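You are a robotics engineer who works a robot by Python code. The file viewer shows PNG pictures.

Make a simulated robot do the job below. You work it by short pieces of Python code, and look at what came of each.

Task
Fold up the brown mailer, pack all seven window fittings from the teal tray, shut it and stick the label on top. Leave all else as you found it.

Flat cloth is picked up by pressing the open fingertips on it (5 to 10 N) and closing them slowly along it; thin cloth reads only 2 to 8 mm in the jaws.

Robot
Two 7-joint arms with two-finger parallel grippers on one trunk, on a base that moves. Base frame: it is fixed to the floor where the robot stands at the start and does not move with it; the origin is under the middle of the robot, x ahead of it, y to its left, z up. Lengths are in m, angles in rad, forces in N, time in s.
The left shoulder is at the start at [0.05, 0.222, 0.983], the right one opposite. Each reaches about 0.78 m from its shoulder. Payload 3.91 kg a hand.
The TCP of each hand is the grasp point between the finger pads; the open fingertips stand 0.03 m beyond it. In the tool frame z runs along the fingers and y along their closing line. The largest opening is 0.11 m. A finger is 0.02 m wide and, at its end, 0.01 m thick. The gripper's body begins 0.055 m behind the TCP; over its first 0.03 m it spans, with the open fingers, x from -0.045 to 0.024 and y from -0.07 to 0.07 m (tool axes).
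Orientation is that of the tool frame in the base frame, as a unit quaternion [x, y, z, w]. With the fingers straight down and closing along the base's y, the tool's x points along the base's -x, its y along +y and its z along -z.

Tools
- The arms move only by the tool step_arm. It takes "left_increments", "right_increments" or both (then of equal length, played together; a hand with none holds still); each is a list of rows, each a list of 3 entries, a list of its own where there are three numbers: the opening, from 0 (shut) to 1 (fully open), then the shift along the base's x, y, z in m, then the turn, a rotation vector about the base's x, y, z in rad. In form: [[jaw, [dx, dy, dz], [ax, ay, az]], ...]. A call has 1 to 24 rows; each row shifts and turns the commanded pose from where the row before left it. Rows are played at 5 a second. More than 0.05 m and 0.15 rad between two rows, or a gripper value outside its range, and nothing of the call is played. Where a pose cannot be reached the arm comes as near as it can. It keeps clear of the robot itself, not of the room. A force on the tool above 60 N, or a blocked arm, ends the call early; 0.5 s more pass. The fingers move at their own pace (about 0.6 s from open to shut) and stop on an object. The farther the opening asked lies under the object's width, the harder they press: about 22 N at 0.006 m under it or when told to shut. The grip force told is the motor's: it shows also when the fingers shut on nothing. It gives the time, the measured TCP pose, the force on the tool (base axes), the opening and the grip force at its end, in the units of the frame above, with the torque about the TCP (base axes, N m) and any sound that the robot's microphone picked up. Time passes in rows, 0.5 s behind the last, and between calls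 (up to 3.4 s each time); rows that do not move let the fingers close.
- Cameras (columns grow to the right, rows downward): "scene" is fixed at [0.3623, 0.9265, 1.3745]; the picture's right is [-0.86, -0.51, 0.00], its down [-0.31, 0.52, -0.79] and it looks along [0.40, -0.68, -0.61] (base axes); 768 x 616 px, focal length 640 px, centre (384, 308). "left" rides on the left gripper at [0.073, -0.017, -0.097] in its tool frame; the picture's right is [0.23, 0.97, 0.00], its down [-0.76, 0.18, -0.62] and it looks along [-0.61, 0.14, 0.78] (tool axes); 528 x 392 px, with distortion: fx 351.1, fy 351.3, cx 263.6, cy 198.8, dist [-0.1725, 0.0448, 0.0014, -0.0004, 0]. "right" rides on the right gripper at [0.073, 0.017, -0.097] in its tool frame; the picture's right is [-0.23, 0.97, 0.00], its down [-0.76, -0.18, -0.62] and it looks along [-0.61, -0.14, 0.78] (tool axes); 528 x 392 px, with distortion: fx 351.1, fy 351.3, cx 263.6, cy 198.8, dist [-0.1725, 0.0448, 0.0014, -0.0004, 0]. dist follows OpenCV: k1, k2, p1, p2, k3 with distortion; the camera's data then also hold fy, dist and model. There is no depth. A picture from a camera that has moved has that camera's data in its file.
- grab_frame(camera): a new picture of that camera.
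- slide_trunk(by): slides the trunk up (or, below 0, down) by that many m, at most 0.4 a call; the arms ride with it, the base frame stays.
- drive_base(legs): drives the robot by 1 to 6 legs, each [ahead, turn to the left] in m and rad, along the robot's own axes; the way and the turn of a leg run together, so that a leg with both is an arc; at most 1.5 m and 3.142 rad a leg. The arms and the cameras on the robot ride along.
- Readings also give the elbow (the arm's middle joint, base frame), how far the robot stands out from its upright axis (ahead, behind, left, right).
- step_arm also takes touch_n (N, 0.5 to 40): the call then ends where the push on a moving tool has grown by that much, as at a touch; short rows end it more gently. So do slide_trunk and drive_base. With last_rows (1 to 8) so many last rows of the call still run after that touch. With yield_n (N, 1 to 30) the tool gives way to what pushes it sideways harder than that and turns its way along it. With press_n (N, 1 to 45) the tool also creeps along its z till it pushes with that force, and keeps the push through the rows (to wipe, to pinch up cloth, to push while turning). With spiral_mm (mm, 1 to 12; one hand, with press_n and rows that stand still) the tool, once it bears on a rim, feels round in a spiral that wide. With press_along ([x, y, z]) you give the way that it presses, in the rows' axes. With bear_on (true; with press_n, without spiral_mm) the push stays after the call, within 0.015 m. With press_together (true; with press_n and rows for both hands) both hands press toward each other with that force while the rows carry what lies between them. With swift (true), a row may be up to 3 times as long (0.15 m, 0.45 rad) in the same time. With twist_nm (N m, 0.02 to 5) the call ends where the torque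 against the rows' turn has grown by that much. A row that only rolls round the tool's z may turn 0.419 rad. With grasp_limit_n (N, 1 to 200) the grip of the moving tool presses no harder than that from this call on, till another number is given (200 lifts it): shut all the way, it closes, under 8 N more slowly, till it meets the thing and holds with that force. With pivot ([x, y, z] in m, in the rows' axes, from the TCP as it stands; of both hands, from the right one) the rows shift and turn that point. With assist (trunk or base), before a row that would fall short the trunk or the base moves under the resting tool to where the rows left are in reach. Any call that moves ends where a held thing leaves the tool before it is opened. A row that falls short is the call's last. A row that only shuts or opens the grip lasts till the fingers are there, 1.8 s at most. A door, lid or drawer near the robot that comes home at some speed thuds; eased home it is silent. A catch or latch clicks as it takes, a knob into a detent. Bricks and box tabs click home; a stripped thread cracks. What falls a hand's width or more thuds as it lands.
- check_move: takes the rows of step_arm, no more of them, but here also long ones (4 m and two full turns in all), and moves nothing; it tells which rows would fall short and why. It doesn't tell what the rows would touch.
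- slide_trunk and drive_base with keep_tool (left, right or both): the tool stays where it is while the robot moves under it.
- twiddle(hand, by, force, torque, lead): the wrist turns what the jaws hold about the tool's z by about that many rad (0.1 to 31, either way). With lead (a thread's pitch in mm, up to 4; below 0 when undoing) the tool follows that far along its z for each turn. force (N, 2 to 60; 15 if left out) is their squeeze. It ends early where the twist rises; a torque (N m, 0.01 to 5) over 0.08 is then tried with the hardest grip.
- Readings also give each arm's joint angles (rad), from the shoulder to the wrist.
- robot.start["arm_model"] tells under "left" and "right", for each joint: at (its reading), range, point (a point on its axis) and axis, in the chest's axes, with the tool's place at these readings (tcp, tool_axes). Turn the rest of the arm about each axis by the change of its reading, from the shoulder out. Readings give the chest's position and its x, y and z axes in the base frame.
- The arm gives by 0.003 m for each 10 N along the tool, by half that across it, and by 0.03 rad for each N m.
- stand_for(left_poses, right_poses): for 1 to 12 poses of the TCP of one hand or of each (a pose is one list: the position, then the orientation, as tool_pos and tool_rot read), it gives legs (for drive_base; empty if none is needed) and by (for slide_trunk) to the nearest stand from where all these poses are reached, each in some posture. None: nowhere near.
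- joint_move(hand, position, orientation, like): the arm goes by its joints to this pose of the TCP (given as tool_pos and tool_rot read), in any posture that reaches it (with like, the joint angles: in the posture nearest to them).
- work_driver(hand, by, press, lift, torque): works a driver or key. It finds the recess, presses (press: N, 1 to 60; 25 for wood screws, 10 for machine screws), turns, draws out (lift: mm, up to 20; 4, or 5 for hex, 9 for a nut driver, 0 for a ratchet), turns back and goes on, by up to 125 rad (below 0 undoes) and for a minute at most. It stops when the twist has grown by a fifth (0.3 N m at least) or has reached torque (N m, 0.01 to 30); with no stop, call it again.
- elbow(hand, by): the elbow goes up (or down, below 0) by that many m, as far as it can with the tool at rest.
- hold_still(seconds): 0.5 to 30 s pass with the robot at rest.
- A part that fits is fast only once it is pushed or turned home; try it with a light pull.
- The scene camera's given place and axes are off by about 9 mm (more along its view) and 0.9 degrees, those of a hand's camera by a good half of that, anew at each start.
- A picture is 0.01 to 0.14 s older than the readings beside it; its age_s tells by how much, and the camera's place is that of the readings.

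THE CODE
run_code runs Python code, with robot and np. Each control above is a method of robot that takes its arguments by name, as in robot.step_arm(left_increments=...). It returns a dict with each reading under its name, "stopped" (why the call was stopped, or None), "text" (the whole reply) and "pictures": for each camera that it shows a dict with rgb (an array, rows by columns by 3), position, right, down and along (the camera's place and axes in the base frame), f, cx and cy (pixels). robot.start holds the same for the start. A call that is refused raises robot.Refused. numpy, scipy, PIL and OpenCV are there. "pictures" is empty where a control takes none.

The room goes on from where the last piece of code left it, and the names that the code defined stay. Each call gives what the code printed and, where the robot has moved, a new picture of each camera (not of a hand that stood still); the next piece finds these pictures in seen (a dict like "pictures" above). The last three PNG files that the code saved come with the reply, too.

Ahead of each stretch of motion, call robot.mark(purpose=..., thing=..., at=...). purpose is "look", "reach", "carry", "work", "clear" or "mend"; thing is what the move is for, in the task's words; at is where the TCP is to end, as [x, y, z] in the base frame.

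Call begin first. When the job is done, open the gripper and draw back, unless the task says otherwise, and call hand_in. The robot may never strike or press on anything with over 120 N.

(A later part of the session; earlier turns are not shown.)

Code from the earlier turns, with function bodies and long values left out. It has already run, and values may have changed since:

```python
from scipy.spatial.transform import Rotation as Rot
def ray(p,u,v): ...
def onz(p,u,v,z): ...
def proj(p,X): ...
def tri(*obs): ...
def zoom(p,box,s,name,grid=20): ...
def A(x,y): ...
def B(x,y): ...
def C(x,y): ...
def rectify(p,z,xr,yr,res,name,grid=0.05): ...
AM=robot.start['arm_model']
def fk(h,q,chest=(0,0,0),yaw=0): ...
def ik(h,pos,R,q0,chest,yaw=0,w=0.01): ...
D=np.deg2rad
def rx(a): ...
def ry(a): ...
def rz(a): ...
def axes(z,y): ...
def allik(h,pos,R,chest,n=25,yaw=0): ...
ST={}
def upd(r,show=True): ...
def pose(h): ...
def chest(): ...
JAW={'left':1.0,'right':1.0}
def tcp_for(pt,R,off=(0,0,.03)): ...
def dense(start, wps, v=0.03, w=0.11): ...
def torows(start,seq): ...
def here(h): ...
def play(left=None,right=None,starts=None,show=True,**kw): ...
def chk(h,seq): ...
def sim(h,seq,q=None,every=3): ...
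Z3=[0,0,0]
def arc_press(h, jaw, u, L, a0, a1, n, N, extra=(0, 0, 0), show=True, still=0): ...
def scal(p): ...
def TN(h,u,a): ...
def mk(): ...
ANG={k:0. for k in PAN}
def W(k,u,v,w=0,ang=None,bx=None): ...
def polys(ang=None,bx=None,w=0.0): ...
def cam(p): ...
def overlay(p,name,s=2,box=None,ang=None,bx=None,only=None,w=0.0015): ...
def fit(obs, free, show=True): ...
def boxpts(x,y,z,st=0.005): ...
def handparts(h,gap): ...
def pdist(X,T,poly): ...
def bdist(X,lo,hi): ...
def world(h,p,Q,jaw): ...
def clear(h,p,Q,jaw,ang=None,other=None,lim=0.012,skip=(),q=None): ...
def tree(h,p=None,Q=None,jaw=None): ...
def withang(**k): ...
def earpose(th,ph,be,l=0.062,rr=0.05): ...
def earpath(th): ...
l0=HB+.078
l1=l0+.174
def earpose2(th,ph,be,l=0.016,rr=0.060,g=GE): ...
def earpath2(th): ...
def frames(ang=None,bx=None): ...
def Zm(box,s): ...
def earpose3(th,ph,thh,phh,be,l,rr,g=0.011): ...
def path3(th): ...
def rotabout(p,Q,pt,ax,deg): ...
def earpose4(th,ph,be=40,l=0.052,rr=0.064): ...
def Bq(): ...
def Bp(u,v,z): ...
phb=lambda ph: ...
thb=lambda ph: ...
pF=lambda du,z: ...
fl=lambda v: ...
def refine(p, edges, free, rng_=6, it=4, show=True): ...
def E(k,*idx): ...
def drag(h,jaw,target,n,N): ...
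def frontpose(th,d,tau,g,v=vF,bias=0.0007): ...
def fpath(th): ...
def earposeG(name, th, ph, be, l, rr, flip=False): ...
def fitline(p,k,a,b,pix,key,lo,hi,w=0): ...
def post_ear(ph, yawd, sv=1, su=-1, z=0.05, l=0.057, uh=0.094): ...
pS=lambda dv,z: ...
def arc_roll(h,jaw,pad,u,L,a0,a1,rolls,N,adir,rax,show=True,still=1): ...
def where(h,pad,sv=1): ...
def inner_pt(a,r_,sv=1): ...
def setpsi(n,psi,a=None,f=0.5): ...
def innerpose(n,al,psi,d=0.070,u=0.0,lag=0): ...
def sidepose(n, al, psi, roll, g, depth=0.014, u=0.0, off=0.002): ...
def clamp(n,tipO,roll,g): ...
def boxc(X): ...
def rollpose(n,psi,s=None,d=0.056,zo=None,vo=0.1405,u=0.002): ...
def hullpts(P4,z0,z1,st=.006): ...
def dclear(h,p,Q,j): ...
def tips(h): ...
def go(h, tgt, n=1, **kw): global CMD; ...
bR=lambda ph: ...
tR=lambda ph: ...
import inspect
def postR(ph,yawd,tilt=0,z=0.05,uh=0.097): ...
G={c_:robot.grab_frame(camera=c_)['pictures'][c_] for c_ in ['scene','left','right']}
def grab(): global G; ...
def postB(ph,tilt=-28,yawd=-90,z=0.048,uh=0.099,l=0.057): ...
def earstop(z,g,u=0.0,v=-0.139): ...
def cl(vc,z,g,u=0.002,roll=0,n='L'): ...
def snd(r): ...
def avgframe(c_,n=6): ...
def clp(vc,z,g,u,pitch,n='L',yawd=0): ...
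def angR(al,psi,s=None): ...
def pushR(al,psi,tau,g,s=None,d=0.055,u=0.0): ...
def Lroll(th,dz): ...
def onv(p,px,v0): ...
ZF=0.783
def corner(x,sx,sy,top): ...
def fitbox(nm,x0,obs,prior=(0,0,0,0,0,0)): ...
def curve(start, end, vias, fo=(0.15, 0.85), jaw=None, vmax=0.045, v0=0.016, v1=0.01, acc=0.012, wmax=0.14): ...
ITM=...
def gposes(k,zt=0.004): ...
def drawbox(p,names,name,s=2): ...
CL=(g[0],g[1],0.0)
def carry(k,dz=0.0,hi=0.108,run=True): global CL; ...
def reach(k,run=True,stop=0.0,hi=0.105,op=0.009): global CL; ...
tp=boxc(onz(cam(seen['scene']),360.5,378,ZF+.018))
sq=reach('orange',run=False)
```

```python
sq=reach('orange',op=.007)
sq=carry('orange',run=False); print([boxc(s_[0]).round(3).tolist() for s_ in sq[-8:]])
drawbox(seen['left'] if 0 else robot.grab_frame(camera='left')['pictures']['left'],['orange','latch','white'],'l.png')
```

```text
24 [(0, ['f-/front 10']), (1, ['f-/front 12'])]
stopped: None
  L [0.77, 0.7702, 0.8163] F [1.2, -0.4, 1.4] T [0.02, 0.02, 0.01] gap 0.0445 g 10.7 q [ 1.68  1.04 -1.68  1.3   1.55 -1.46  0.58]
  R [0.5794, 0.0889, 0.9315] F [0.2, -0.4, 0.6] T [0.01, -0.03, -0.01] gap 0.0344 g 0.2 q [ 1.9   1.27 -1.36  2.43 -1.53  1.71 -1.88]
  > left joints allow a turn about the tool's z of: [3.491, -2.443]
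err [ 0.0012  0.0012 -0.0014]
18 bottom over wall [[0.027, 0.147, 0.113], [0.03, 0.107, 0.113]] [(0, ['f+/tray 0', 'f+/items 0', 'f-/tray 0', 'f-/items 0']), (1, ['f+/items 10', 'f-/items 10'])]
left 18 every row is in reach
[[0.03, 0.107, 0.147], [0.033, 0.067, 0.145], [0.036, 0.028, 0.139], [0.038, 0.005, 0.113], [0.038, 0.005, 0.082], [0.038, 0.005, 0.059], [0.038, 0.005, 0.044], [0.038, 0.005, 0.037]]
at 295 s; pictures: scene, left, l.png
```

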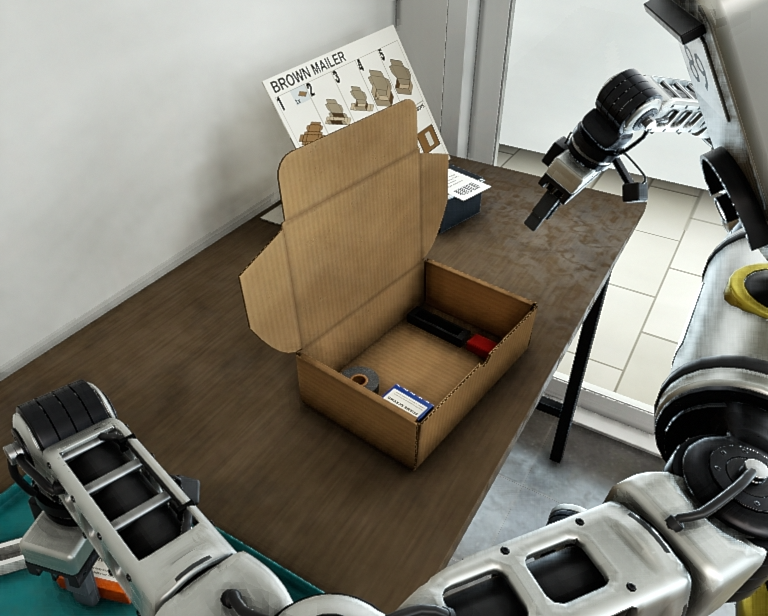

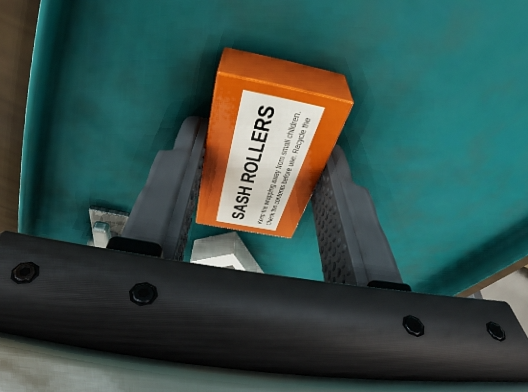

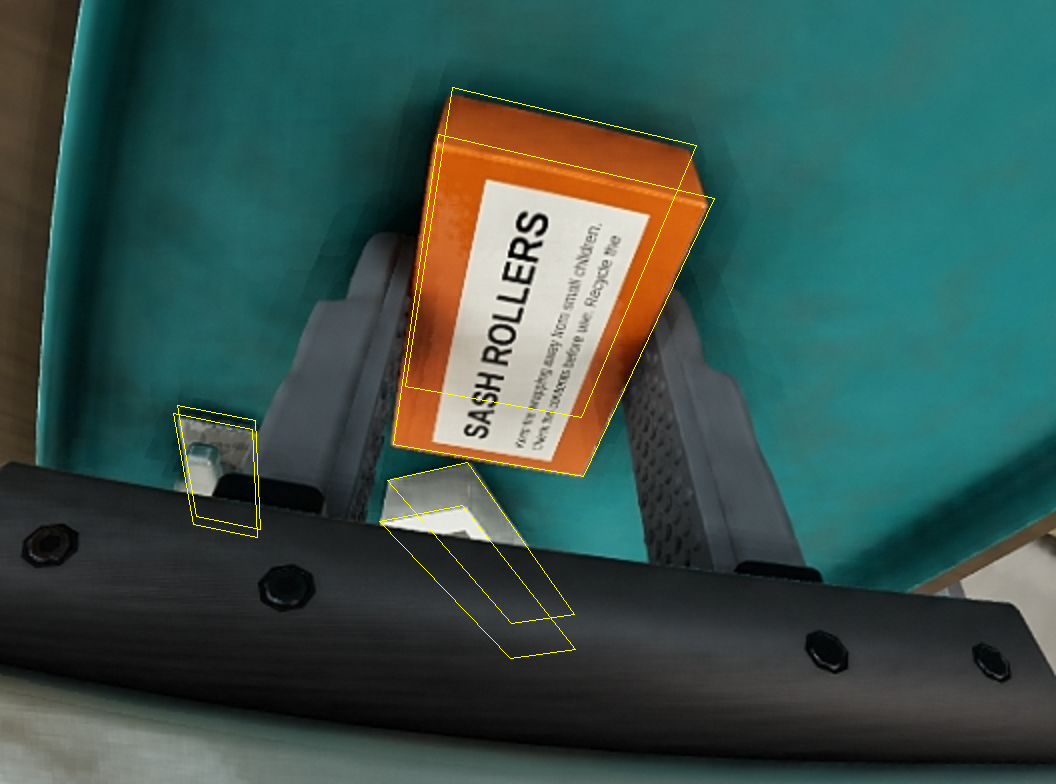

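```python
sq=carry('orange',dz=-0.0005)
sq=reach('white',run=False); sim('left',sq,every=4)
```

```text
18 bottom over wall [[0.027, 0.147, 0.113], [0.03, 0.107, 0.113]] [(0, ['f+/tray 0', 'f+/items 0', 'f-/tray 0', 'f-/items 0']), (1, ['f+/items 10', 'f-/items 10'])]
stopped: None
  L [0.6824, 0.3494, 0.8173] F [0.1, 0.3, -0.7] T [0.0, -0.01, -0.01] gap 0.0445 g 10.9 q [ 1.74  0.28 -1.7   1.67  1.6  -1.43  1.25]
  R [0.5794, 0.0889, 0.9317] F [-1.0, 0.4, -0.5] T [0.0, 0.01, 0.02] gap 0.0344 g 0.1 q [ 1.9   1.27 -1.36  2.42 -1.52  1.72 -1.88]
  > left joints allow a turn about the tool's z of: [4.189, -1.745]
err [ 0.0004 -0.0016  0.001 ]
19 []
left 19 every row is in reach
0 [0.682 0.351 0.834] [ 1.77  0.29 -1.68  1.67  1.62 -1.46  1.25] 0.0 0.0 elb [0.58 0.63 1.04]
4 [0.686 0.428 0.923] [ 1.91  0.51 -1.57  1.72  1.76 -1.62  1.09] 0.0 0.0 elb [0.55 0.69 1.07]
8 [0.714 0.589 0.919] [ 1.91  0.89 -1.62  1.75  1.66 -1.66  0.98] 0.0 0.0 elb [0.48 0.79 1.05]
12 [0.794 0.716 0.906] [ 1.88  0.88 -1.7   1.32  1.48 -1.61  1.07] 0.0 0.0 elb [0.49 0.78 1.04]
16 [0.864 0.808 0.845] [ 1.7   0.65 -1.72  0.61  1.45 -1.41  0.88] 0.0 0.0 elb [0.54 0.73 1.01]
18 [0.866 0.811 0.818] [ 1.65  0.64 -1.72  0.58  1.45 -1.36  0.88] 0.0 0.0 elb [0.54 0.73 1.  ]
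at 299 s; pictures: scene, left
```

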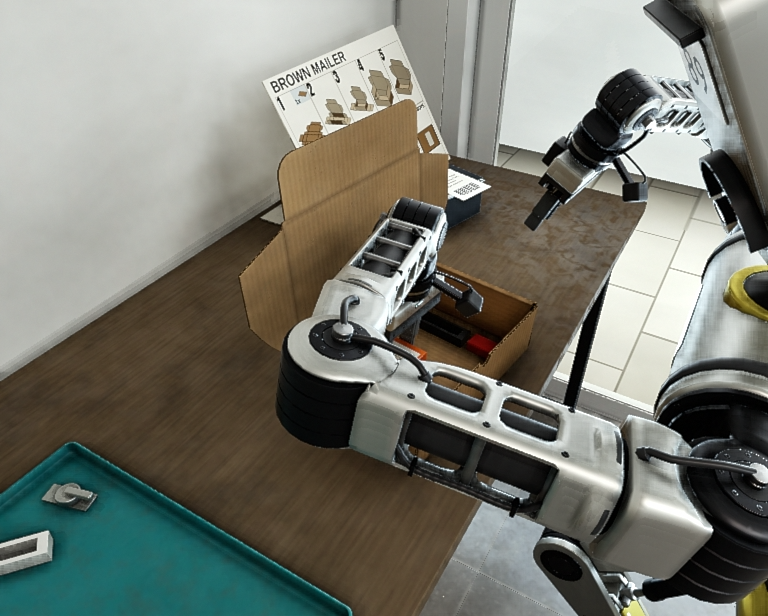

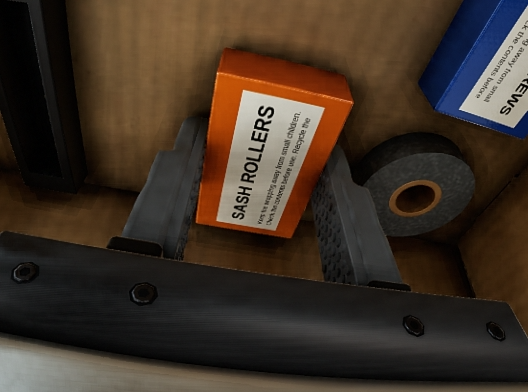

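```python
sq=reach('white',op=.008)
sq=carry('white',run=False); print([boxc(s_[0]).round(3).tolist() for s_ in sq[-12:]])
```

```text
19 []
stopped: None
  L [0.8654, 0.8099, 0.8175] F [-0.7, 0.4, 0.2] T [0.03, -0.02, -0.01] gap 0.0256 g 10.9 q [ 1.63  0.66 -1.67  0.62  1.4  -1.37  0.9 ]
  R [0.5793, 0.0889, 0.9315] F [0.7, 0.1, -0.2] T [0.03, -0.02, -0.02] gap 0.0344 g 0.1 q [ 1.9   1.27 -1.36  2.43 -1.53  1.71 -1.88]
  > left joints allow a turn about the tool's z of: [3.84, -2.094]
err [-0.001  -0.0013 -0.0002]
21 bottom over wall [[0.024, 0.177, 0.112], [0.021, 0.137, 0.113], [0.02, 0.097, 0.113]] [(0, ['f+/tray 0', 'f+/items 0', 'f-/tray 0', 'f-/items 0']), (1, ['f+/items 10', 'f-/items 10'])]
left 21 every row is in reach
[[0.029, 0.216, 0.146], [0.024, 0.177, 0.147], [0.021, 0.137, 0.147], [0.02, 0.097, 0.148], [0.02, 0.057, 0.148], [0.02, 0.017, 0.146], [0.021, -0.022, 0.139], [0.021, -0.047, 0.114], [0.021, -0.047, 0.083], [0.021, -0.047, 0.06], [0.021, -0.047, 0.045], [0.021, -0.047, 0.038]]
at 305 s; pictures: scene, left
```

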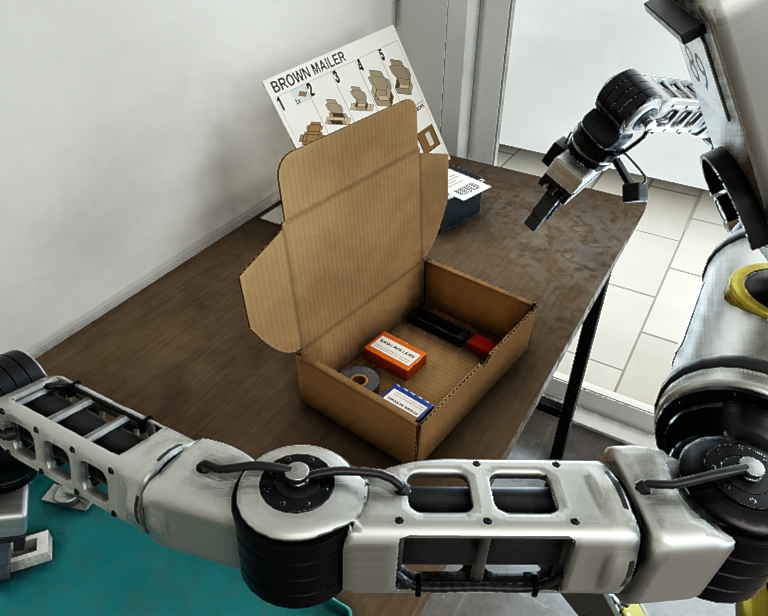

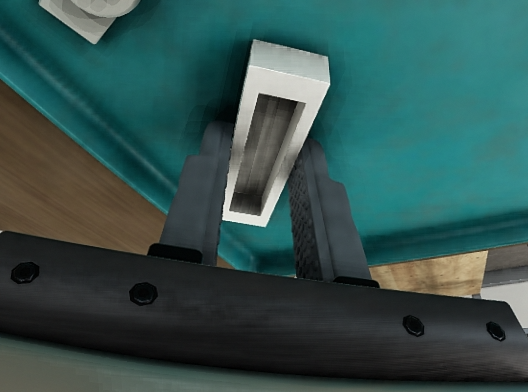

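```python
src_=inspect.getsource(carry).replace("min(u_,0.02)","min(u_,0.005)"); exec(src_)
sq=carry('white',dz=-0.001)
sq=reach('latch',run=False,stop=0.03)
```

```text
22 bottom over wall [[0.012, 0.161, 0.112], [0.012, 0.123, 0.112]] [(0, ['f+/tray 0', 'f+/items 0', 'f-/tray 0', 'f-/items 0']), (1, ['f+/items 8', 'f-/items 8'])]
stopped: None
  L [0.6576, 0.3011, 0.8169] F [-0.2, 0.3, 1.8] T [0.01, -0.03, -0.04] gap 0.0256 g 10.7 q [ 1.77  0.16 -1.72  1.77  1.42 -1.38  1.51]
  R [0.5793, 0.0889, 0.9316] F [-0.7, 0.2, -0.2] T [0.0, 0.02, -0.03] gap 0.0344 g 0.0 q [ 1.89  1.27 -1.36  2.43 -1.53  1.71 -1.88]
  > left joints allow a turn about the tool's z of: [4.363, -1.745]
err [-0.0006 -0.0006 -0.0001]
17 []
left 17 every row is in reach
at 310 s; pictures: scene, left
```

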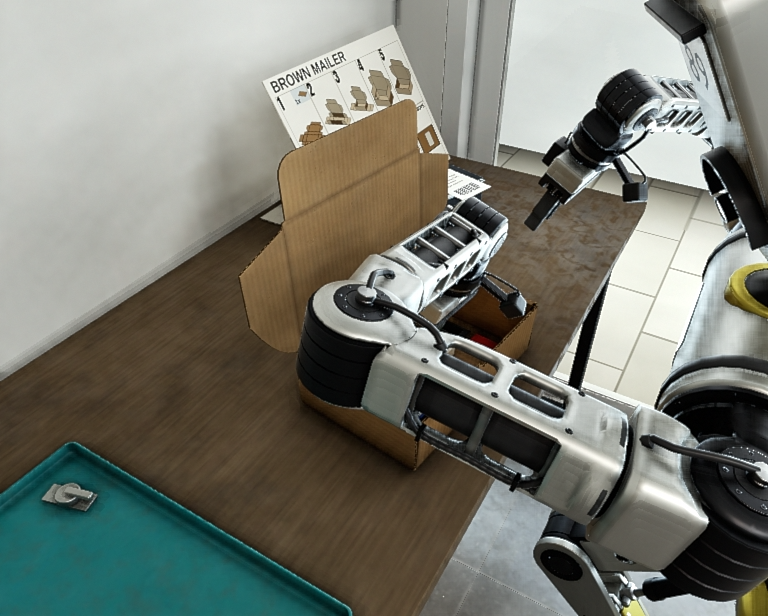

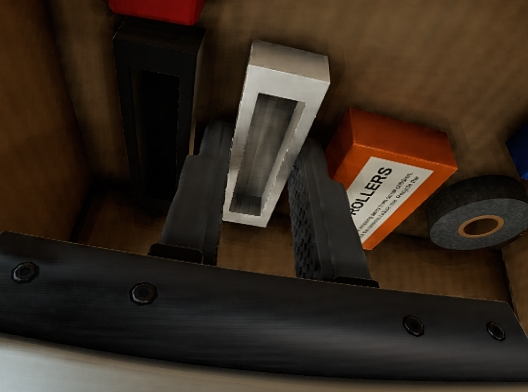

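```python
ITM['latch']['w']=.03
sq=reach('latch',stop=0.03,op=.007)
grab(); drawbox(G['left'],['latch'],'l.png')
```

```text
17 []
stopped: None
  L [0.8703, 0.7273, 0.847] F [-0.4, -0.9, -0.2] T [-0.01, -0.02, -0.03] gap 0.0519 g 0.0 q [ 1.68  0.66 -1.62  0.79  1.53 -1.42  0.41]
  R [0.5793, 0.0889, 0.9315] F [0.2, -0.4, 0.3] T [0.01, -0.01, 0.0] gap 0.0344 g 0.1 q [ 1.89  1.27 -1.36  2.43 -1.54  1.71 -1.88]
  > left joints allow a turn about the tool's z of: [3.316, -2.443]
err [-0.0011 -0.0006 -0.0008]
at 315 s; pictures: scene, left, l.png
```

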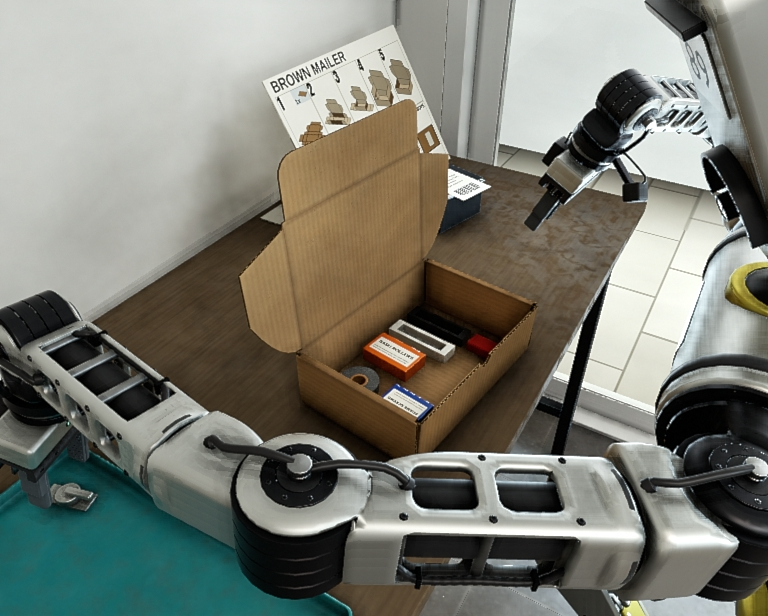

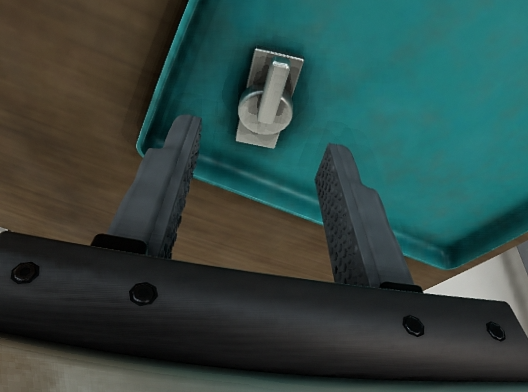

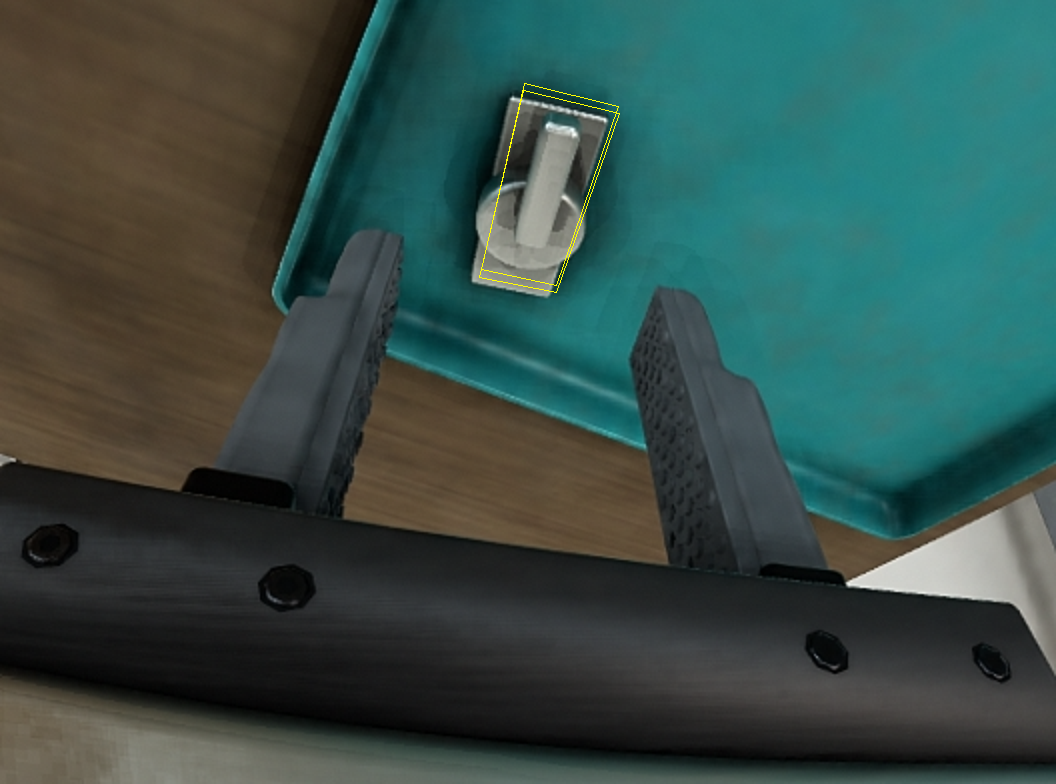

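```python
ITM['latch'].update(x=.880,y=.7285,w=.020,u=-.033,v=.008)
g,pl=gposes('latch',zt=.003)
r=play(left=dense(CL,[(g[0]+[0,0,.008],g[1],g[2],2),(*g,1)]),starts={'left':CL},show=False)
r=upd(robot.step_arm(left_increments=[[0.0,Z3,Z3]]));JAW['left']=0.0
sq=carry('latch',run=False); print([boxc(s_[0]).round(3).tolist() for s_ in sq[-6:]])
```

```text
stopped: None
  L [0.874, 0.7267, 0.8164] F [0.4, 0.3, -0.2] T [-0.03, 0.01, -0.02] gap 0.0249 g 9.9 q [ 1.64  0.66 -1.67  0.78  1.56 -1.34  0.41]
  R [0.5794, 0.089, 0.9315] F [0.1, -0.3, 0.1] T [0.01, 0.02, -0.01] gap 0.0344 g 0.0 q [ 1.89  1.27 -1.36  2.43 -1.53  1.71 -1.88]
  > left joints allow a turn about the tool's z of: [3.316, -2.443]
20 bottom over wall [[-0.035, 0.177, 0.112], [-0.039, 0.139, 0.113], [-0.039, 0.1, 0.113]] [(0, ['f+/tray 0', 'f+/items 0', 'f-/tray 0', 'f-/items 0']), (1, ['f+/items 7', 'f-/items 7'])]
left 20 every row is in reach
[[-0.039, 0.024, 0.136], [-0.039, 0.008, 0.108], [-0.039, 0.008, 0.079], [-0.039, 0.008, 0.058], [-0.039, 0.008, 0.044], [-0.039, 0.008, 0.037]]
at 317 s; pictures: scene, left
```

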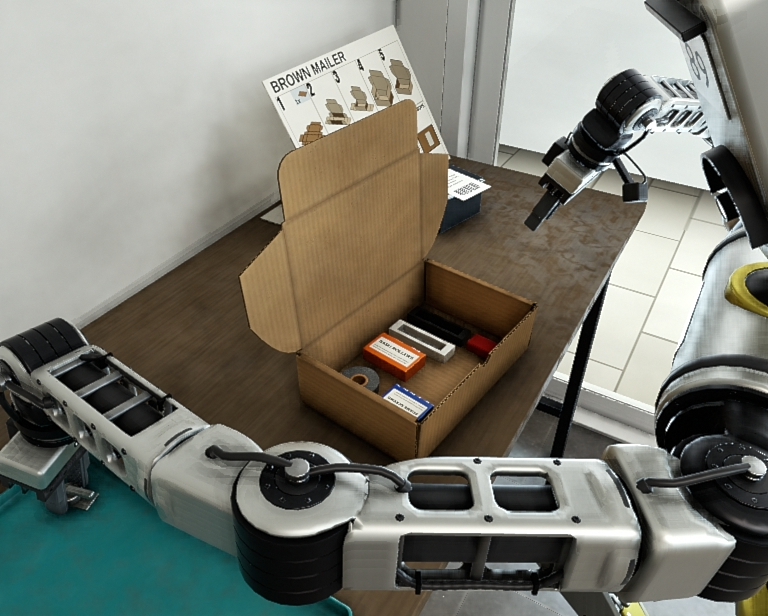

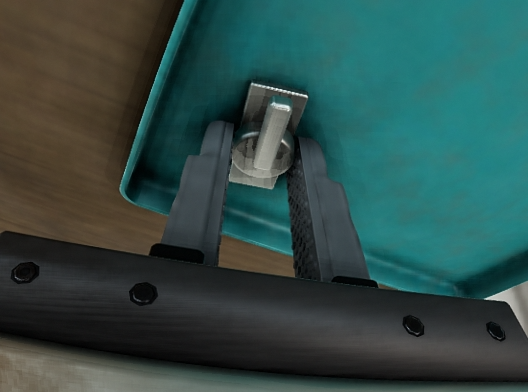

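```python
Sx=cam(seen['scene']); zoom(seen['scene'],(340,300,500,430),7,'z.png',grid=20)
print(boxc(onz(Sx,427.5,356,ZF+.0185)),boxc(onz(Sx,411,367,ZF+.0185)))
ITM['latch']['u']=-.034
sq=carry('latch',dz=-0.001)
```

```text
[-0.0028 -0.0127  0.0215] [0.0019 0.0186 0.0215]
20 bottom over wall [[-0.036, 0.177, 0.112], [-0.04, 0.139, 0.113], [-0.04, 0.1, 0.113]] [(0, ['f+/tray 0', 'f+/items 0', 'f-/tray 0', 'f-/items 0']), (1, ['f+/items 7', 'f-/items 7'])]
stopped: None
  L [0.6057, 0.3648, 0.8159] F [0.1, -0.3, 0.3] T [0.07, 0.02, 0.06] gap 0.0249 g 10.8 q [ 1.8   0.36 -1.74  2.07  1.48 -1.4   1.59]
  R [0.5794, 0.089, 0.9315] F [-0.3, 0.1, -0.9] T [0.0, -0.01, -0.01] gap 0.0344 g 0.1 q [ 1.9   1.27 -1.36  2.43 -1.53  1.71 -1.88]
  > left joints allow a turn about the tool's z of: [4.538, -1.396]
err [0.0001 0.0006 0.    ]
at 322 s; pictures: scene, left, z.png
```

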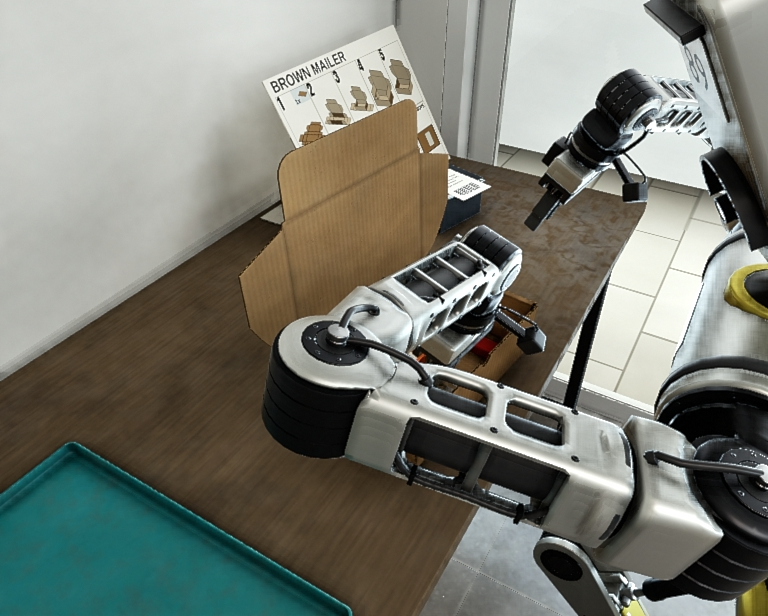

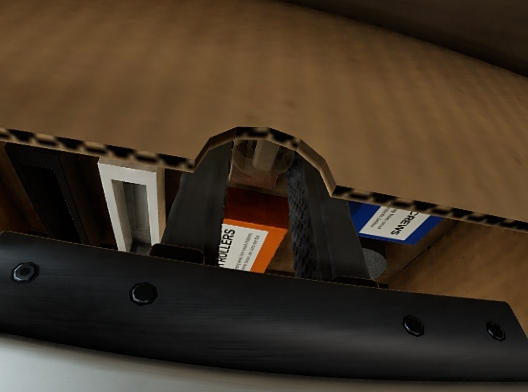

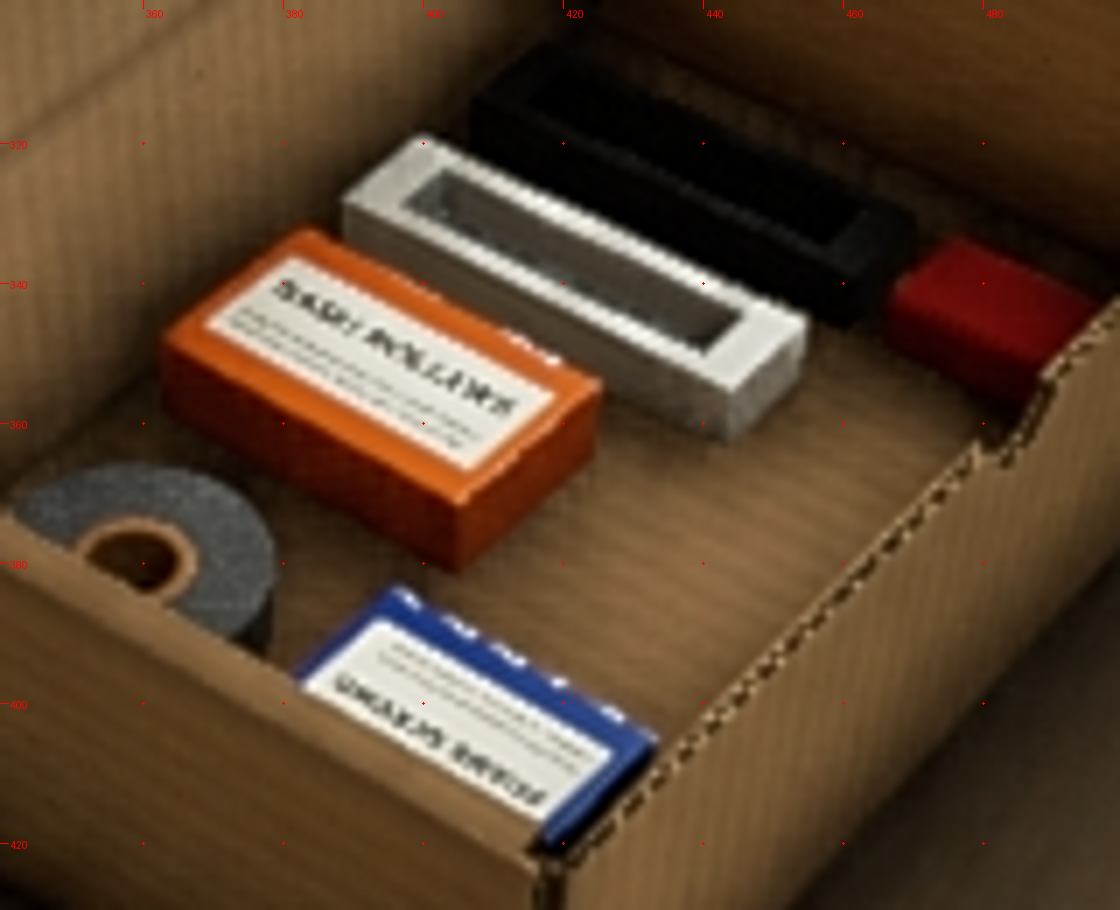

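```python
ANG.update(back=87.4,lid=-0.3,front=87.5)
def lidang(lam,tuck=None,dl=None,dr=None):
    a=withang(lid=180-ANG['back']-lam)
    if tuck is not None: a['tuck']=tuck
    if dl is not None: a['dustL']=dl
    if dr is not None: a['dustR']=dr
    return a
LAM0=180-ANG['back']-ANG['lid']
def mkQ(x,z): return Rot.from_matrix(np.c_[x,np.cross(z,x),z])
def flappose(n,lam,phi,beta,l,d,cs,j=0.0,back=0.0):
    sv=1 if n=='L' else -1;T=frames(lidang(lam,dl=phi,dr=phi))['dust'+n];el,ed=T[:3,0],sv*T[:3,1];b=D(beta)
    z=-(np.cos(b)*el+np.sin(b)*ed);Q=mkQ(cs*(-np.sin(b)*el+np.cos(b)*ed),z)
    return (T@np.array([l0+l,sv*(.126+d),0,1]))[:3]-(0.03+back)*z,Q,j
def tuckpose(phi,gam,d=0.038,v=-.098,j=0.0,back=0.0,lam=None):
    T=frames(lidang(LAM0 if lam is None else lam,tuck=phi))['tuck'];ed,ev_=T[:3,0],T[:3,1];g=D(gam)
    z=np.cos(g)*ev_-np.sin(g)*ed;Q=mkQ(np.sin(g)*ev_+np.cos(g)*ed,z)
    return (T@np.array([l1+d,v,0,1]))[:3]-(0.03+back)*z,Q,j
print({h:[np.round(j['range'],2).tolist() for j in AM[h]['joints']] if 'joints' in AM[h] else AM[h].keys() for h in AM} if isinstance(AM,dict) else AM)
oth=tree('left')
for gam in (25,45):
    print('gamma',gam)
    pre=tuckpose(0,gam,j=.3,back=.045)
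    seq=dense(here('right'),[pre,tuckpose(0,gam,j=.3)])+[tuckpose(p_,gam) for p_ in np.linspace(0,102,13)[1:]]
    sim('right',seq,every=5); chk('right',seq)
    print([clear('right',*tuckpose(p_,gam),ang=lidang(LAM0,tuck=p_),other=oth,skip=('tuck',),lim=.02) for p_ in (0,50,102)])
```

```text
{'left': dict_keys(['at', 'range', 'point', 'axis', 'slides', 'tcp', 'tool_axes']), 'right': dict_keys(['at', 'range', 'point', 'axis', 'slides', 'tcp', 'tool_axes'])}
gamma 25
0 [0.587 0.093 0.94 ] [ 1.9   1.24 -1.35  2.34 -1.46  1.72 -1.84] 0.0 0.0 elb [ 0.4  -0.15  1.03]
5 [0.624 0.114 0.983] [ 1.91  1.09 -1.33  1.95 -1.18  1.73 -1.61] 0.0 0.0 elb [ 0.43 -0.13  1.04]
10 [0.66  0.135 1.026] [ 1.89  0.98 -1.32  1.62 -0.94  1.68 -1.36] 0.0 0.0 elb [ 0.46 -0.11  1.05]
15 [0.697 0.156 1.069] [ 1.86  0.92 -1.3   1.42 -0.74  1.54 -1.05] 0.0 0.0 elb [ 0.47 -0.1   1.04]
20 [0.729 0.193 1.093] [ 1.82  0.89 -1.3   1.4  -0.63  1.27 -0.77] 0.0 0.0 elb [ 0.48 -0.09  1.04]
25 [0.702 0.217 1.077] [ 1.76  1.05 -1.26  1.82 -0.88  0.88 -1.04] 0.0 0.0 elb [ 0.45 -0.12  1.02]
30 [0.68  0.22  1.048] [ 1.57  1.25 -1.24  2.16 -1.17  0.4  -1.52] 0.0 0.0 elb [ 0.4  -0.15  0.99]
33 [0.679 0.22  1.025] [ 1.15  1.25 -0.99  2.22 -1.08  0.17 -2.19] 0.0 0.0 elb [ 0.39 -0.15  0.95]
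right 34 every row is in reach
[[], [], []]
gamma 45
0 [0.588 0.094 0.942] [ 1.91  1.22 -1.35  2.34 -1.47  1.73 -1.82] 0.0 0.0 elb [ 0.4  -0.15  1.03]
5 [0.629 0.122 0.996] [ 1.95  1.01 -1.34  1.92 -1.22  1.79 -1.5 ] 0.0 0.0 elb [ 0.45 -0.12  1.05]
10 [0.671 0.149 1.049] [ 1.98  0.85 -1.34  1.54 -1.02  1.78 -1.17] 0.0 0.0 elb [ 0.48 -0.09  1.07]
15 [0.713 0.176 1.103] [ 2.    0.72 -1.33  1.23 -0.87  1.7  -0.82] 0.0 0.0 elb [ 0.5  -0.06  1.09]
20 [0.723 0.22  1.092] [ 1.96  0.75 -1.33  1.41 -0.93  1.42 -0.64] 0.0 0.0 elb [ 0.5  -0.06  1.08]
25 [0.685 0.225 1.073] [ 1.93  1.06 -1.33  2.08 -1.48  0.93 -0.62] 0.0 0.0 elb [ 0.44 -0.12  1.05]
30 [0.67  0.227 1.033] [ 1.52  1.23 -1.3   2.45 -2.75  0.59 -0.28] 0.0 0.0 elb [ 0.41 -0.15  0.98]
31 [0.671 0.227 1.024] [ 0.91  1.12 -0.76  2.46 -2.84  0.59 -0.56] 0.0 0.0 elb [ 0.41 -0.14  0.91]
right 32 every row is in reach
[[], [], []]
at 322 s; pictures: scene
```

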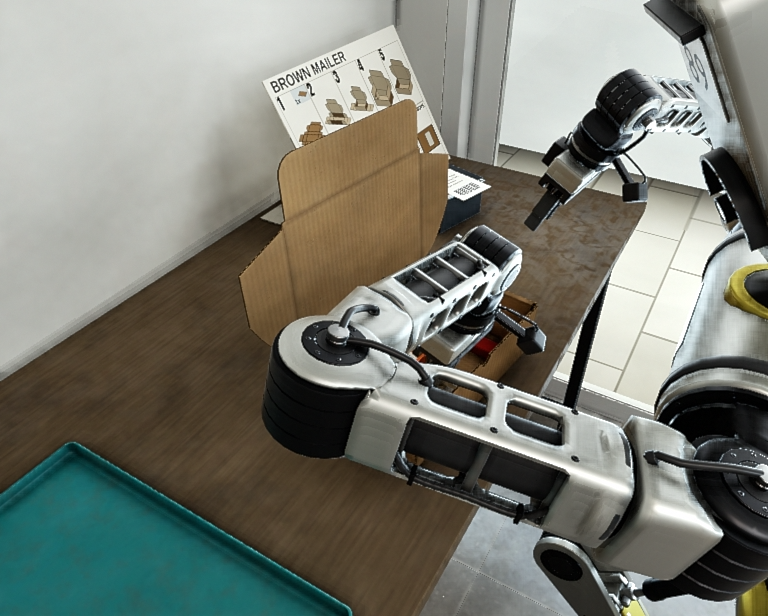

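```python
print(np.round(AM['left']['range'],2).tolist(),np.round(AM['right']['range'],2).tolist())
def simz(h,seq,q,dz=0,dx=0,every=3,show=True):
    c,yaw=chest();c=np.array(c)+[dx,0,dz];lo,hi=np.array(AM[h]['range']).T;mm=9;me=0
    for i,(p,Q,j) in enumerate(seq):
        q,e,er=ik(h,p,Q,q,c,yaw);mm=min(mm,(q-lo).min(),(hi-q).min());me=max(me,e+er/5)
        if show and (i%every==0 or i==len(seq)-1): print('  ',i,p.round(3),q.round(2),round(e,3),round(er,2),'elb',fk(h,q,c,yaw)[2][3].round(2))
    print(h,'dz',dz,'margin',round(mm,2),'err',round(me,4));return q
gam=8
seq=dense(here('right'),[tuckpose(0,gam,j=.3,back=.045),tuckpose(0,gam,j=.3)])+[tuckpose(p_,gam) for p_ in np.linspace(0,102,13)[1:]]
qR=simz('right',seq,np.array(ST['right_joint angles']),every=6)
print([clear('right',*tuckpose(p_,gam),ang=lidang(LAM0,tuck=p_),other=oth,skip=('tuck',),lim=.02) for p_ in (0,50,102)])
for beta,l,d in ((28,.125,.048),(22,.120,.052),(35,.122,.046)):
  print('beta',beta)
  for n,h,cs,lams in (('L','left',1,(75,60,52)),('R','right',-1,(75,60,50,42))):
    for lam,ph in [(LAM0,0),(LAM0,45),(LAM0,96)]+[(x,92) for x in lams]:
        print(' ',n,round(lam),ph,clear(h,*flappose(n,lam,ph,beta,l,d,cs),ang=lidang(lam,54,ph,ph),skip=('dust'+n,),lim=.015))
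```

```text
[[-1.15, 2.97], [-0.4, 2.57], [-2.57, 2.57], [0.03, 2.51], [-2.86, 2.86], [-2.01, 2.01], [-3.0, 3.0]] [[-1.15, 2.97], [-0.4, 2.57], [-2.57, 2.57], [0.03, 2.51], [-2.86, 2.86], [-2.01, 2.01], [-3.0, 3.0]]
   0 [0.586 0.093 0.939] [ 1.9   1.25 -1.35  2.34 -1.46  1.71 -1.86] 0.0 0.0 elb [ 0.39 -0.15  1.02]
   6 [0.628 0.115 0.982] [ 1.87  1.12 -1.33  1.88 -1.08  1.67 -1.66] 0.0 0.0 elb [ 0.43 -0.13  1.03]
   12 [0.669 0.137 1.024] [ 1.79  1.04 -1.31  1.56 -0.74  1.55 -1.41] 0.0 0.0 elb [ 0.45 -0.12  1.03]
   18 [0.711 0.159 1.067] [ 1.69  1.04 -1.28  1.48 -0.44  1.24 -1.11] 0.0 0.0 elb [ 0.45 -0.12  1.01]
   24 [0.718 0.212 1.074] [ 1.61  1.02 -1.24  1.66 -0.45  0.9  -1.22] 0.0 0.0 elb [ 0.46 -0.12  1.  ]
   30 [0.69  0.216 1.051] [ 1.35  1.13 -1.03  1.9  -0.56  0.69 -2.05] 0.0 0.0 elb [ 0.43 -0.14  0.96]
   34 [0.687 0.216 1.027] [ 1.07  1.11 -0.83  1.96 -0.56  0.64 -2.72] 0.0 0.0 elb [ 0.42 -0.14  0.93]
right dz 0 margin 0.17 err 0.0
[[], [], ['body/dustR 10']]
beta 28
  L 93 0 []
  L 93 45 []
  L 93 96 ['body/tuck 3']
  L 75 92 ['body/tuck 6']
  L 60 92 ['body/tuck 6']
  L 52 92 ['body/tuck 6']
  R 93 0 []
  R 93 45 []
  R 93 96 ['body/tuck 3']
  R 75 92 ['body/tuck 6']
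  R 60 92 ['body/tuck 6']
  R 50 92 ['body/tuck 6']
  R 42 92 ['body/tuck 6']
beta 22
  L 93 0 []
  L 93 45 []
  L 93 96 ['body/tuck -1']
  L 75 92 ['body/tuck 2']
  L 60 92 ['body/tuck 2']
  L 52 92 ['body/tuck 2']
  R 93 0 []
  R 93 45 []
  R 93 96 ['body/tuck -1']
  R 75 92 ['body/tuck 2']
  R 60 92 ['body/tuck 2']
  R 50 92 ['body/tuck 2']
  R 42 92 ['body/tuck 2']
beta 35
  L 93 0 []
  L 93 45 []
  L 93 96 ['body/tuck 13']
  L 75 92 []
  L 60 92 []
  L 52 92 []
  R 93 0 []
  R 93 45 []
  R 93 96 ['body/tuck 13']
  R 75 92 []
  R 60 92 []
  R 50 92 []
  R 42 92 []
at 322 s; pictures: none, as the robot has not moved
```

```python
beta,l,d=33,.122,.047
for n,h,cs,lams in (('L','left',1,(60,55,50,45)),('R','right',-1,(50,45,40,35))):
    for lam,ph in [(LAM0,96)]+[(x,92) for x in lams]:
        print(' ',n,round(lam),ph,clear(h,*flappose(n,lam,ph,beta,l,d,cs),ang=lidang(lam,54,ph,ph),skip=('dust'+n,),lim=.02))
def fseq(n,cs,lamend): return [flappose(n,LAM0,0,beta,l,d,cs,back=.04)]+[flappose(n,LAM0,p_,beta,l,d,cs) for p_ in np.linspace(0,96,9)]+[flappose(n,x,93,beta,l,d,cs) for x in np.linspace(LAM0,lamend,6)[1:]]
gam=14
sT=dense(here('right'),[tuckpose(0,gam,j=.3,back=.045),tuckpose(0,gam,j=.3)])+[tuckpose(p_,gam) for p_ in np.linspace(0,102,13)[1:]]
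for dz,dx in ((0,0),(0.1,0),(0.1,-.07)):
    print('dz,dx',dz,dx)
    f=fseq('L',1,52); q=simz('left',dense(here('left'),[f[0]]),np.array(ST['left_joint angles']),dz,dx,show=False); simz('left',f,q,dz,dx,every=3)
    f=fseq('R',-1,42); q=simz('right',sT+dense(sT[-1],[f[0]]),np.array(ST['right_joint angles']),dz,dx,show=False); simz('right',f,q,dz,dx,every=3)
```

```text
L 93 96 ['body/tuck 10']
  L 60 92 ['body/tuck 14']
  L 55 92 ['body/tuck 14']
  L 50 92 ['body/tuck 14']
  L 45 92 ['body/tuck 14']
  R 93 96 ['body/tuck 10']
  R 50 92 ['body/tuck 14']
  R 45 92 ['body/tuck 14']
  R 40 92 ['body/tuck 14']
  R 35 92 ['f+/sideR 20', 'f+/spineR 20', 'f+/innerR 20', 'body/tuck 14']
dz,dx 0 0
left dz 0 margin 0.08 err 0.0
   0 [0.773 0.547 1.04 ] [ 1.87  0.54 -1.3   0.83  2.09 -1.92 -1.13] 0.0 0.0 elb [0.54 0.71 1.07]
   3 [0.742 0.523 1.008] [ 1.82  0.8  -1.32  1.42  2.03 -1.57 -0.52] 0.0 0.0 elb [0.51 0.77 1.04]
   6 [0.71  0.501 1.009] [ 1.94  0.87 -1.4   1.81  1.76 -1.44  0.37] 0.0 0.0 elb [0.49 0.78 1.06]
   9 [0.697 0.464 1.01 ] [ 2.08  0.65 -1.52  1.88  1.57 -1.61  1.21] 0.0 0.0 elb [0.51 0.73 1.11]
   12 [0.64  0.475 0.973] [ 2.03  0.85 -1.55  2.47  1.09 -1.53  1.58] 0.0 0.0 elb [0.48 0.78 1.08]
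   14 [0.613 0.479 0.936] [ 1.78  0.66 -1.55  2.49  0.69 -1.81  1.72] 0.045 0.16 elb [0.54 0.74 1.03]
left dz 0 margin 0.02 err 0.0767
right dz 0 margin 0.17 err 0.0
   0 [0.717 0.128 1.04 ] [ 1.91  0.85 -1.36  1.34 -0.97  1.71 -0.73] 0.0 0.0 elb [ 0.49 -0.09  1.06]
   3 [0.694 0.159 1.008] [ 1.93  0.98 -1.41  1.75 -1.14  1.44 -0.15] 0.0 0.0 elb [ 0.46 -0.11  1.05]
   6 [0.668 0.189 1.009] [ 2.08  0.91 -1.49  2.01 -1.42  1.46  0.77] 0.0 0.0 elb [ 0.46 -0.1   1.08]
   9 [0.665 0.228 1.01 ] [ 2.2   0.59 -1.61  1.94 -1.5   1.67  1.55] 0.0 0.0 elb [ 0.5  -0.03  1.13]
   12 [0.597 0.234 0.96 ] [ 2.22  0.48 -1.72  2.49 -1.95  1.8   2.14] 0.008 0.04 elb [0.51 0.   1.15]
   14 [0.57  0.237 0.911] [ 2.29 -0.18 -2.15  2.49 -2.03  1.99  2.92] 0.027 0.12 elb [0.51 0.19 1.17]
right dz 0 margin 0.02 err 0.0514
dz,dx 0.1 0
left dz 0.1 margin 0.34 err 0.0
   0 [0.773 0.547 1.04 ] [ 1.74  0.69 -1.46  1.09  2.16 -1.67 -1.17] 0.0 0.0 elb [0.53 0.74 1.13]
   3 [0.742 0.523 1.008] [ 1.73  0.9  -1.52  1.58  2.01 -1.3  -0.59] 0.0 0.0 elb [0.49 0.79 1.12]
   6 [0.71  0.501 1.009] [ 1.85  0.95 -1.6   1.98  1.61 -1.19  0.42] 0.0 0.0 elb [0.48 0.8  1.14]
   9 [0.697 0.464 1.01 ] [ 1.94  0.69 -1.67  2.05  1.37 -1.45  1.35] 0.0 0.0 elb [0.52 0.74 1.17]
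   12 [0.64  0.475 0.973] [ 1.79  0.8  -1.77  2.49  0.71 -1.51  1.72] 0.011 0.03 elb [0.51 0.77 1.13]
   14 [0.613 0.479 0.936] [ 1.52  0.62 -2.08  2.49 -0.08 -1.83  1.97] 0.036 0.09 elb [0.55 0.73 1.06]
left dz 0.1 margin 0.02 err 0.0542
right dz 0.1 margin 0.02 err 0.0
   0 [0.717 0.128 1.04 ] [ 1.65  0.96 -1.3   1.54 -1.08  1.54 -0.77] 0.0 0.0 elb [ 0.47 -0.11  1.1 ]
   3 [0.694 0.159 1.008] [ 1.63  1.07 -1.36  1.9  -1.32  1.27 -0.16] 0.0 0.0 elb [ 0.45 -0.13  1.1 ]
   6 [0.668 0.189 1.009] [ 1.73  0.98 -1.41  2.18 -1.71  1.38  0.85] 0.0 0.0 elb [ 0.47 -0.11  1.12]
   9 [0.665 0.228 1.01 ] [ 1.81  0.62 -1.5   2.11 -1.82  1.73  1.67] 0.0 0.0 elb [ 0.53 -0.03  1.15]
   12 [0.597 0.234 0.96 ] [ 1.82  0.36 -1.9   2.49 -2.37  1.99  2.29] 0.015 0.06 elb [0.57 0.04 1.15]
   14 [0.57  0.237 0.911] [ 2.01 -0.2  -2.43  2.49 -2.37  1.99  2.98] 0.018 0.11 elb [0.56 0.19 1.19]
right dz 0.1 margin 0.02 err 0.0392
dz,dx 0.1 -0.07
left dz 0.1 margin 0.12 err 0.0024
   0 [0.773 0.547 1.04 ] [ 1.76  0.21 -1.47  0.14  2.04 -1.89 -1.6 ] 0.001 0.01 elb [0.51 0.61 1.14]
   3 [0.742 0.523 1.008] [ 1.68  0.69 -1.47  1.18  2.   -1.39 -0.76] 0.0 0.0 elb [0.46 0.74 1.11]
   6 [0.71  0.501 1.009] [ 1.79  0.81 -1.58  1.67  1.64 -1.18  0.24] 0.0 0.0 elb [0.44 0.77 1.13]
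   9 [0.697 0.464 1.01 ] [ 1.89  0.61 -1.68  1.76  1.36 -1.38  1.16] 0.0 0.0 elb [0.47 0.72 1.16]
   12 [0.64  0.475 0.973] [ 1.75  0.82 -1.77  2.3   0.66 -1.34  1.59] 0.0 0.0 elb [0.44 0.77 1.12]
   14 [0.613 0.479 0.936] [ 1.54  0.84 -1.93  2.44  0.01 -1.47  1.81] 0.0 0.0 elb [0.44 0.78 1.07]
left dz 0.1 margin 0.08 err 0.0024
right dz 0.1 margin 0.09 err 0.0
   0 [0.717 0.128 1.04 ] [ 1.71  0.74 -1.39  1.13 -1.08  1.58 -0.95] 0.0 0.0 elb [ 0.45 -0.06  1.12]
   3 [0.694 0.159 1.008] [ 1.69  0.89 -1.46  1.58 -1.28  1.26 -0.32] 0.0 0.0 elb [ 0.42 -0.1   1.11]
   6 [0.668 0.189 1.009] [ 1.8   0.86 -1.55  1.9  -1.68  1.27  0.69] 0.0 0.0 elb [ 0.42 -0.09  1.13]
   9 [0.665 0.228 1.01 ] [ 1.86  0.56 -1.62  1.84 -1.83  1.58  1.5 ] 0.0 0.0 elb [ 0.47 -0.02  1.16]
   12 [0.597 0.234 0.96 ] [ 1.75  0.55 -1.87  2.38 -2.57  1.78  2.02] 0.0 0.0 elb [ 0.48 -0.01  1.13]
   14 [0.57  0.237 0.911] [ 1.92 -0.02 -2.51  2.36 -2.66  1.99  2.82] 0.0 0.0 elb [0.5  0.14 1.17]
right dz 0.1 margin 0.02 err 0.0001
at 322 s; pictures: none, as the robot has not moved
```

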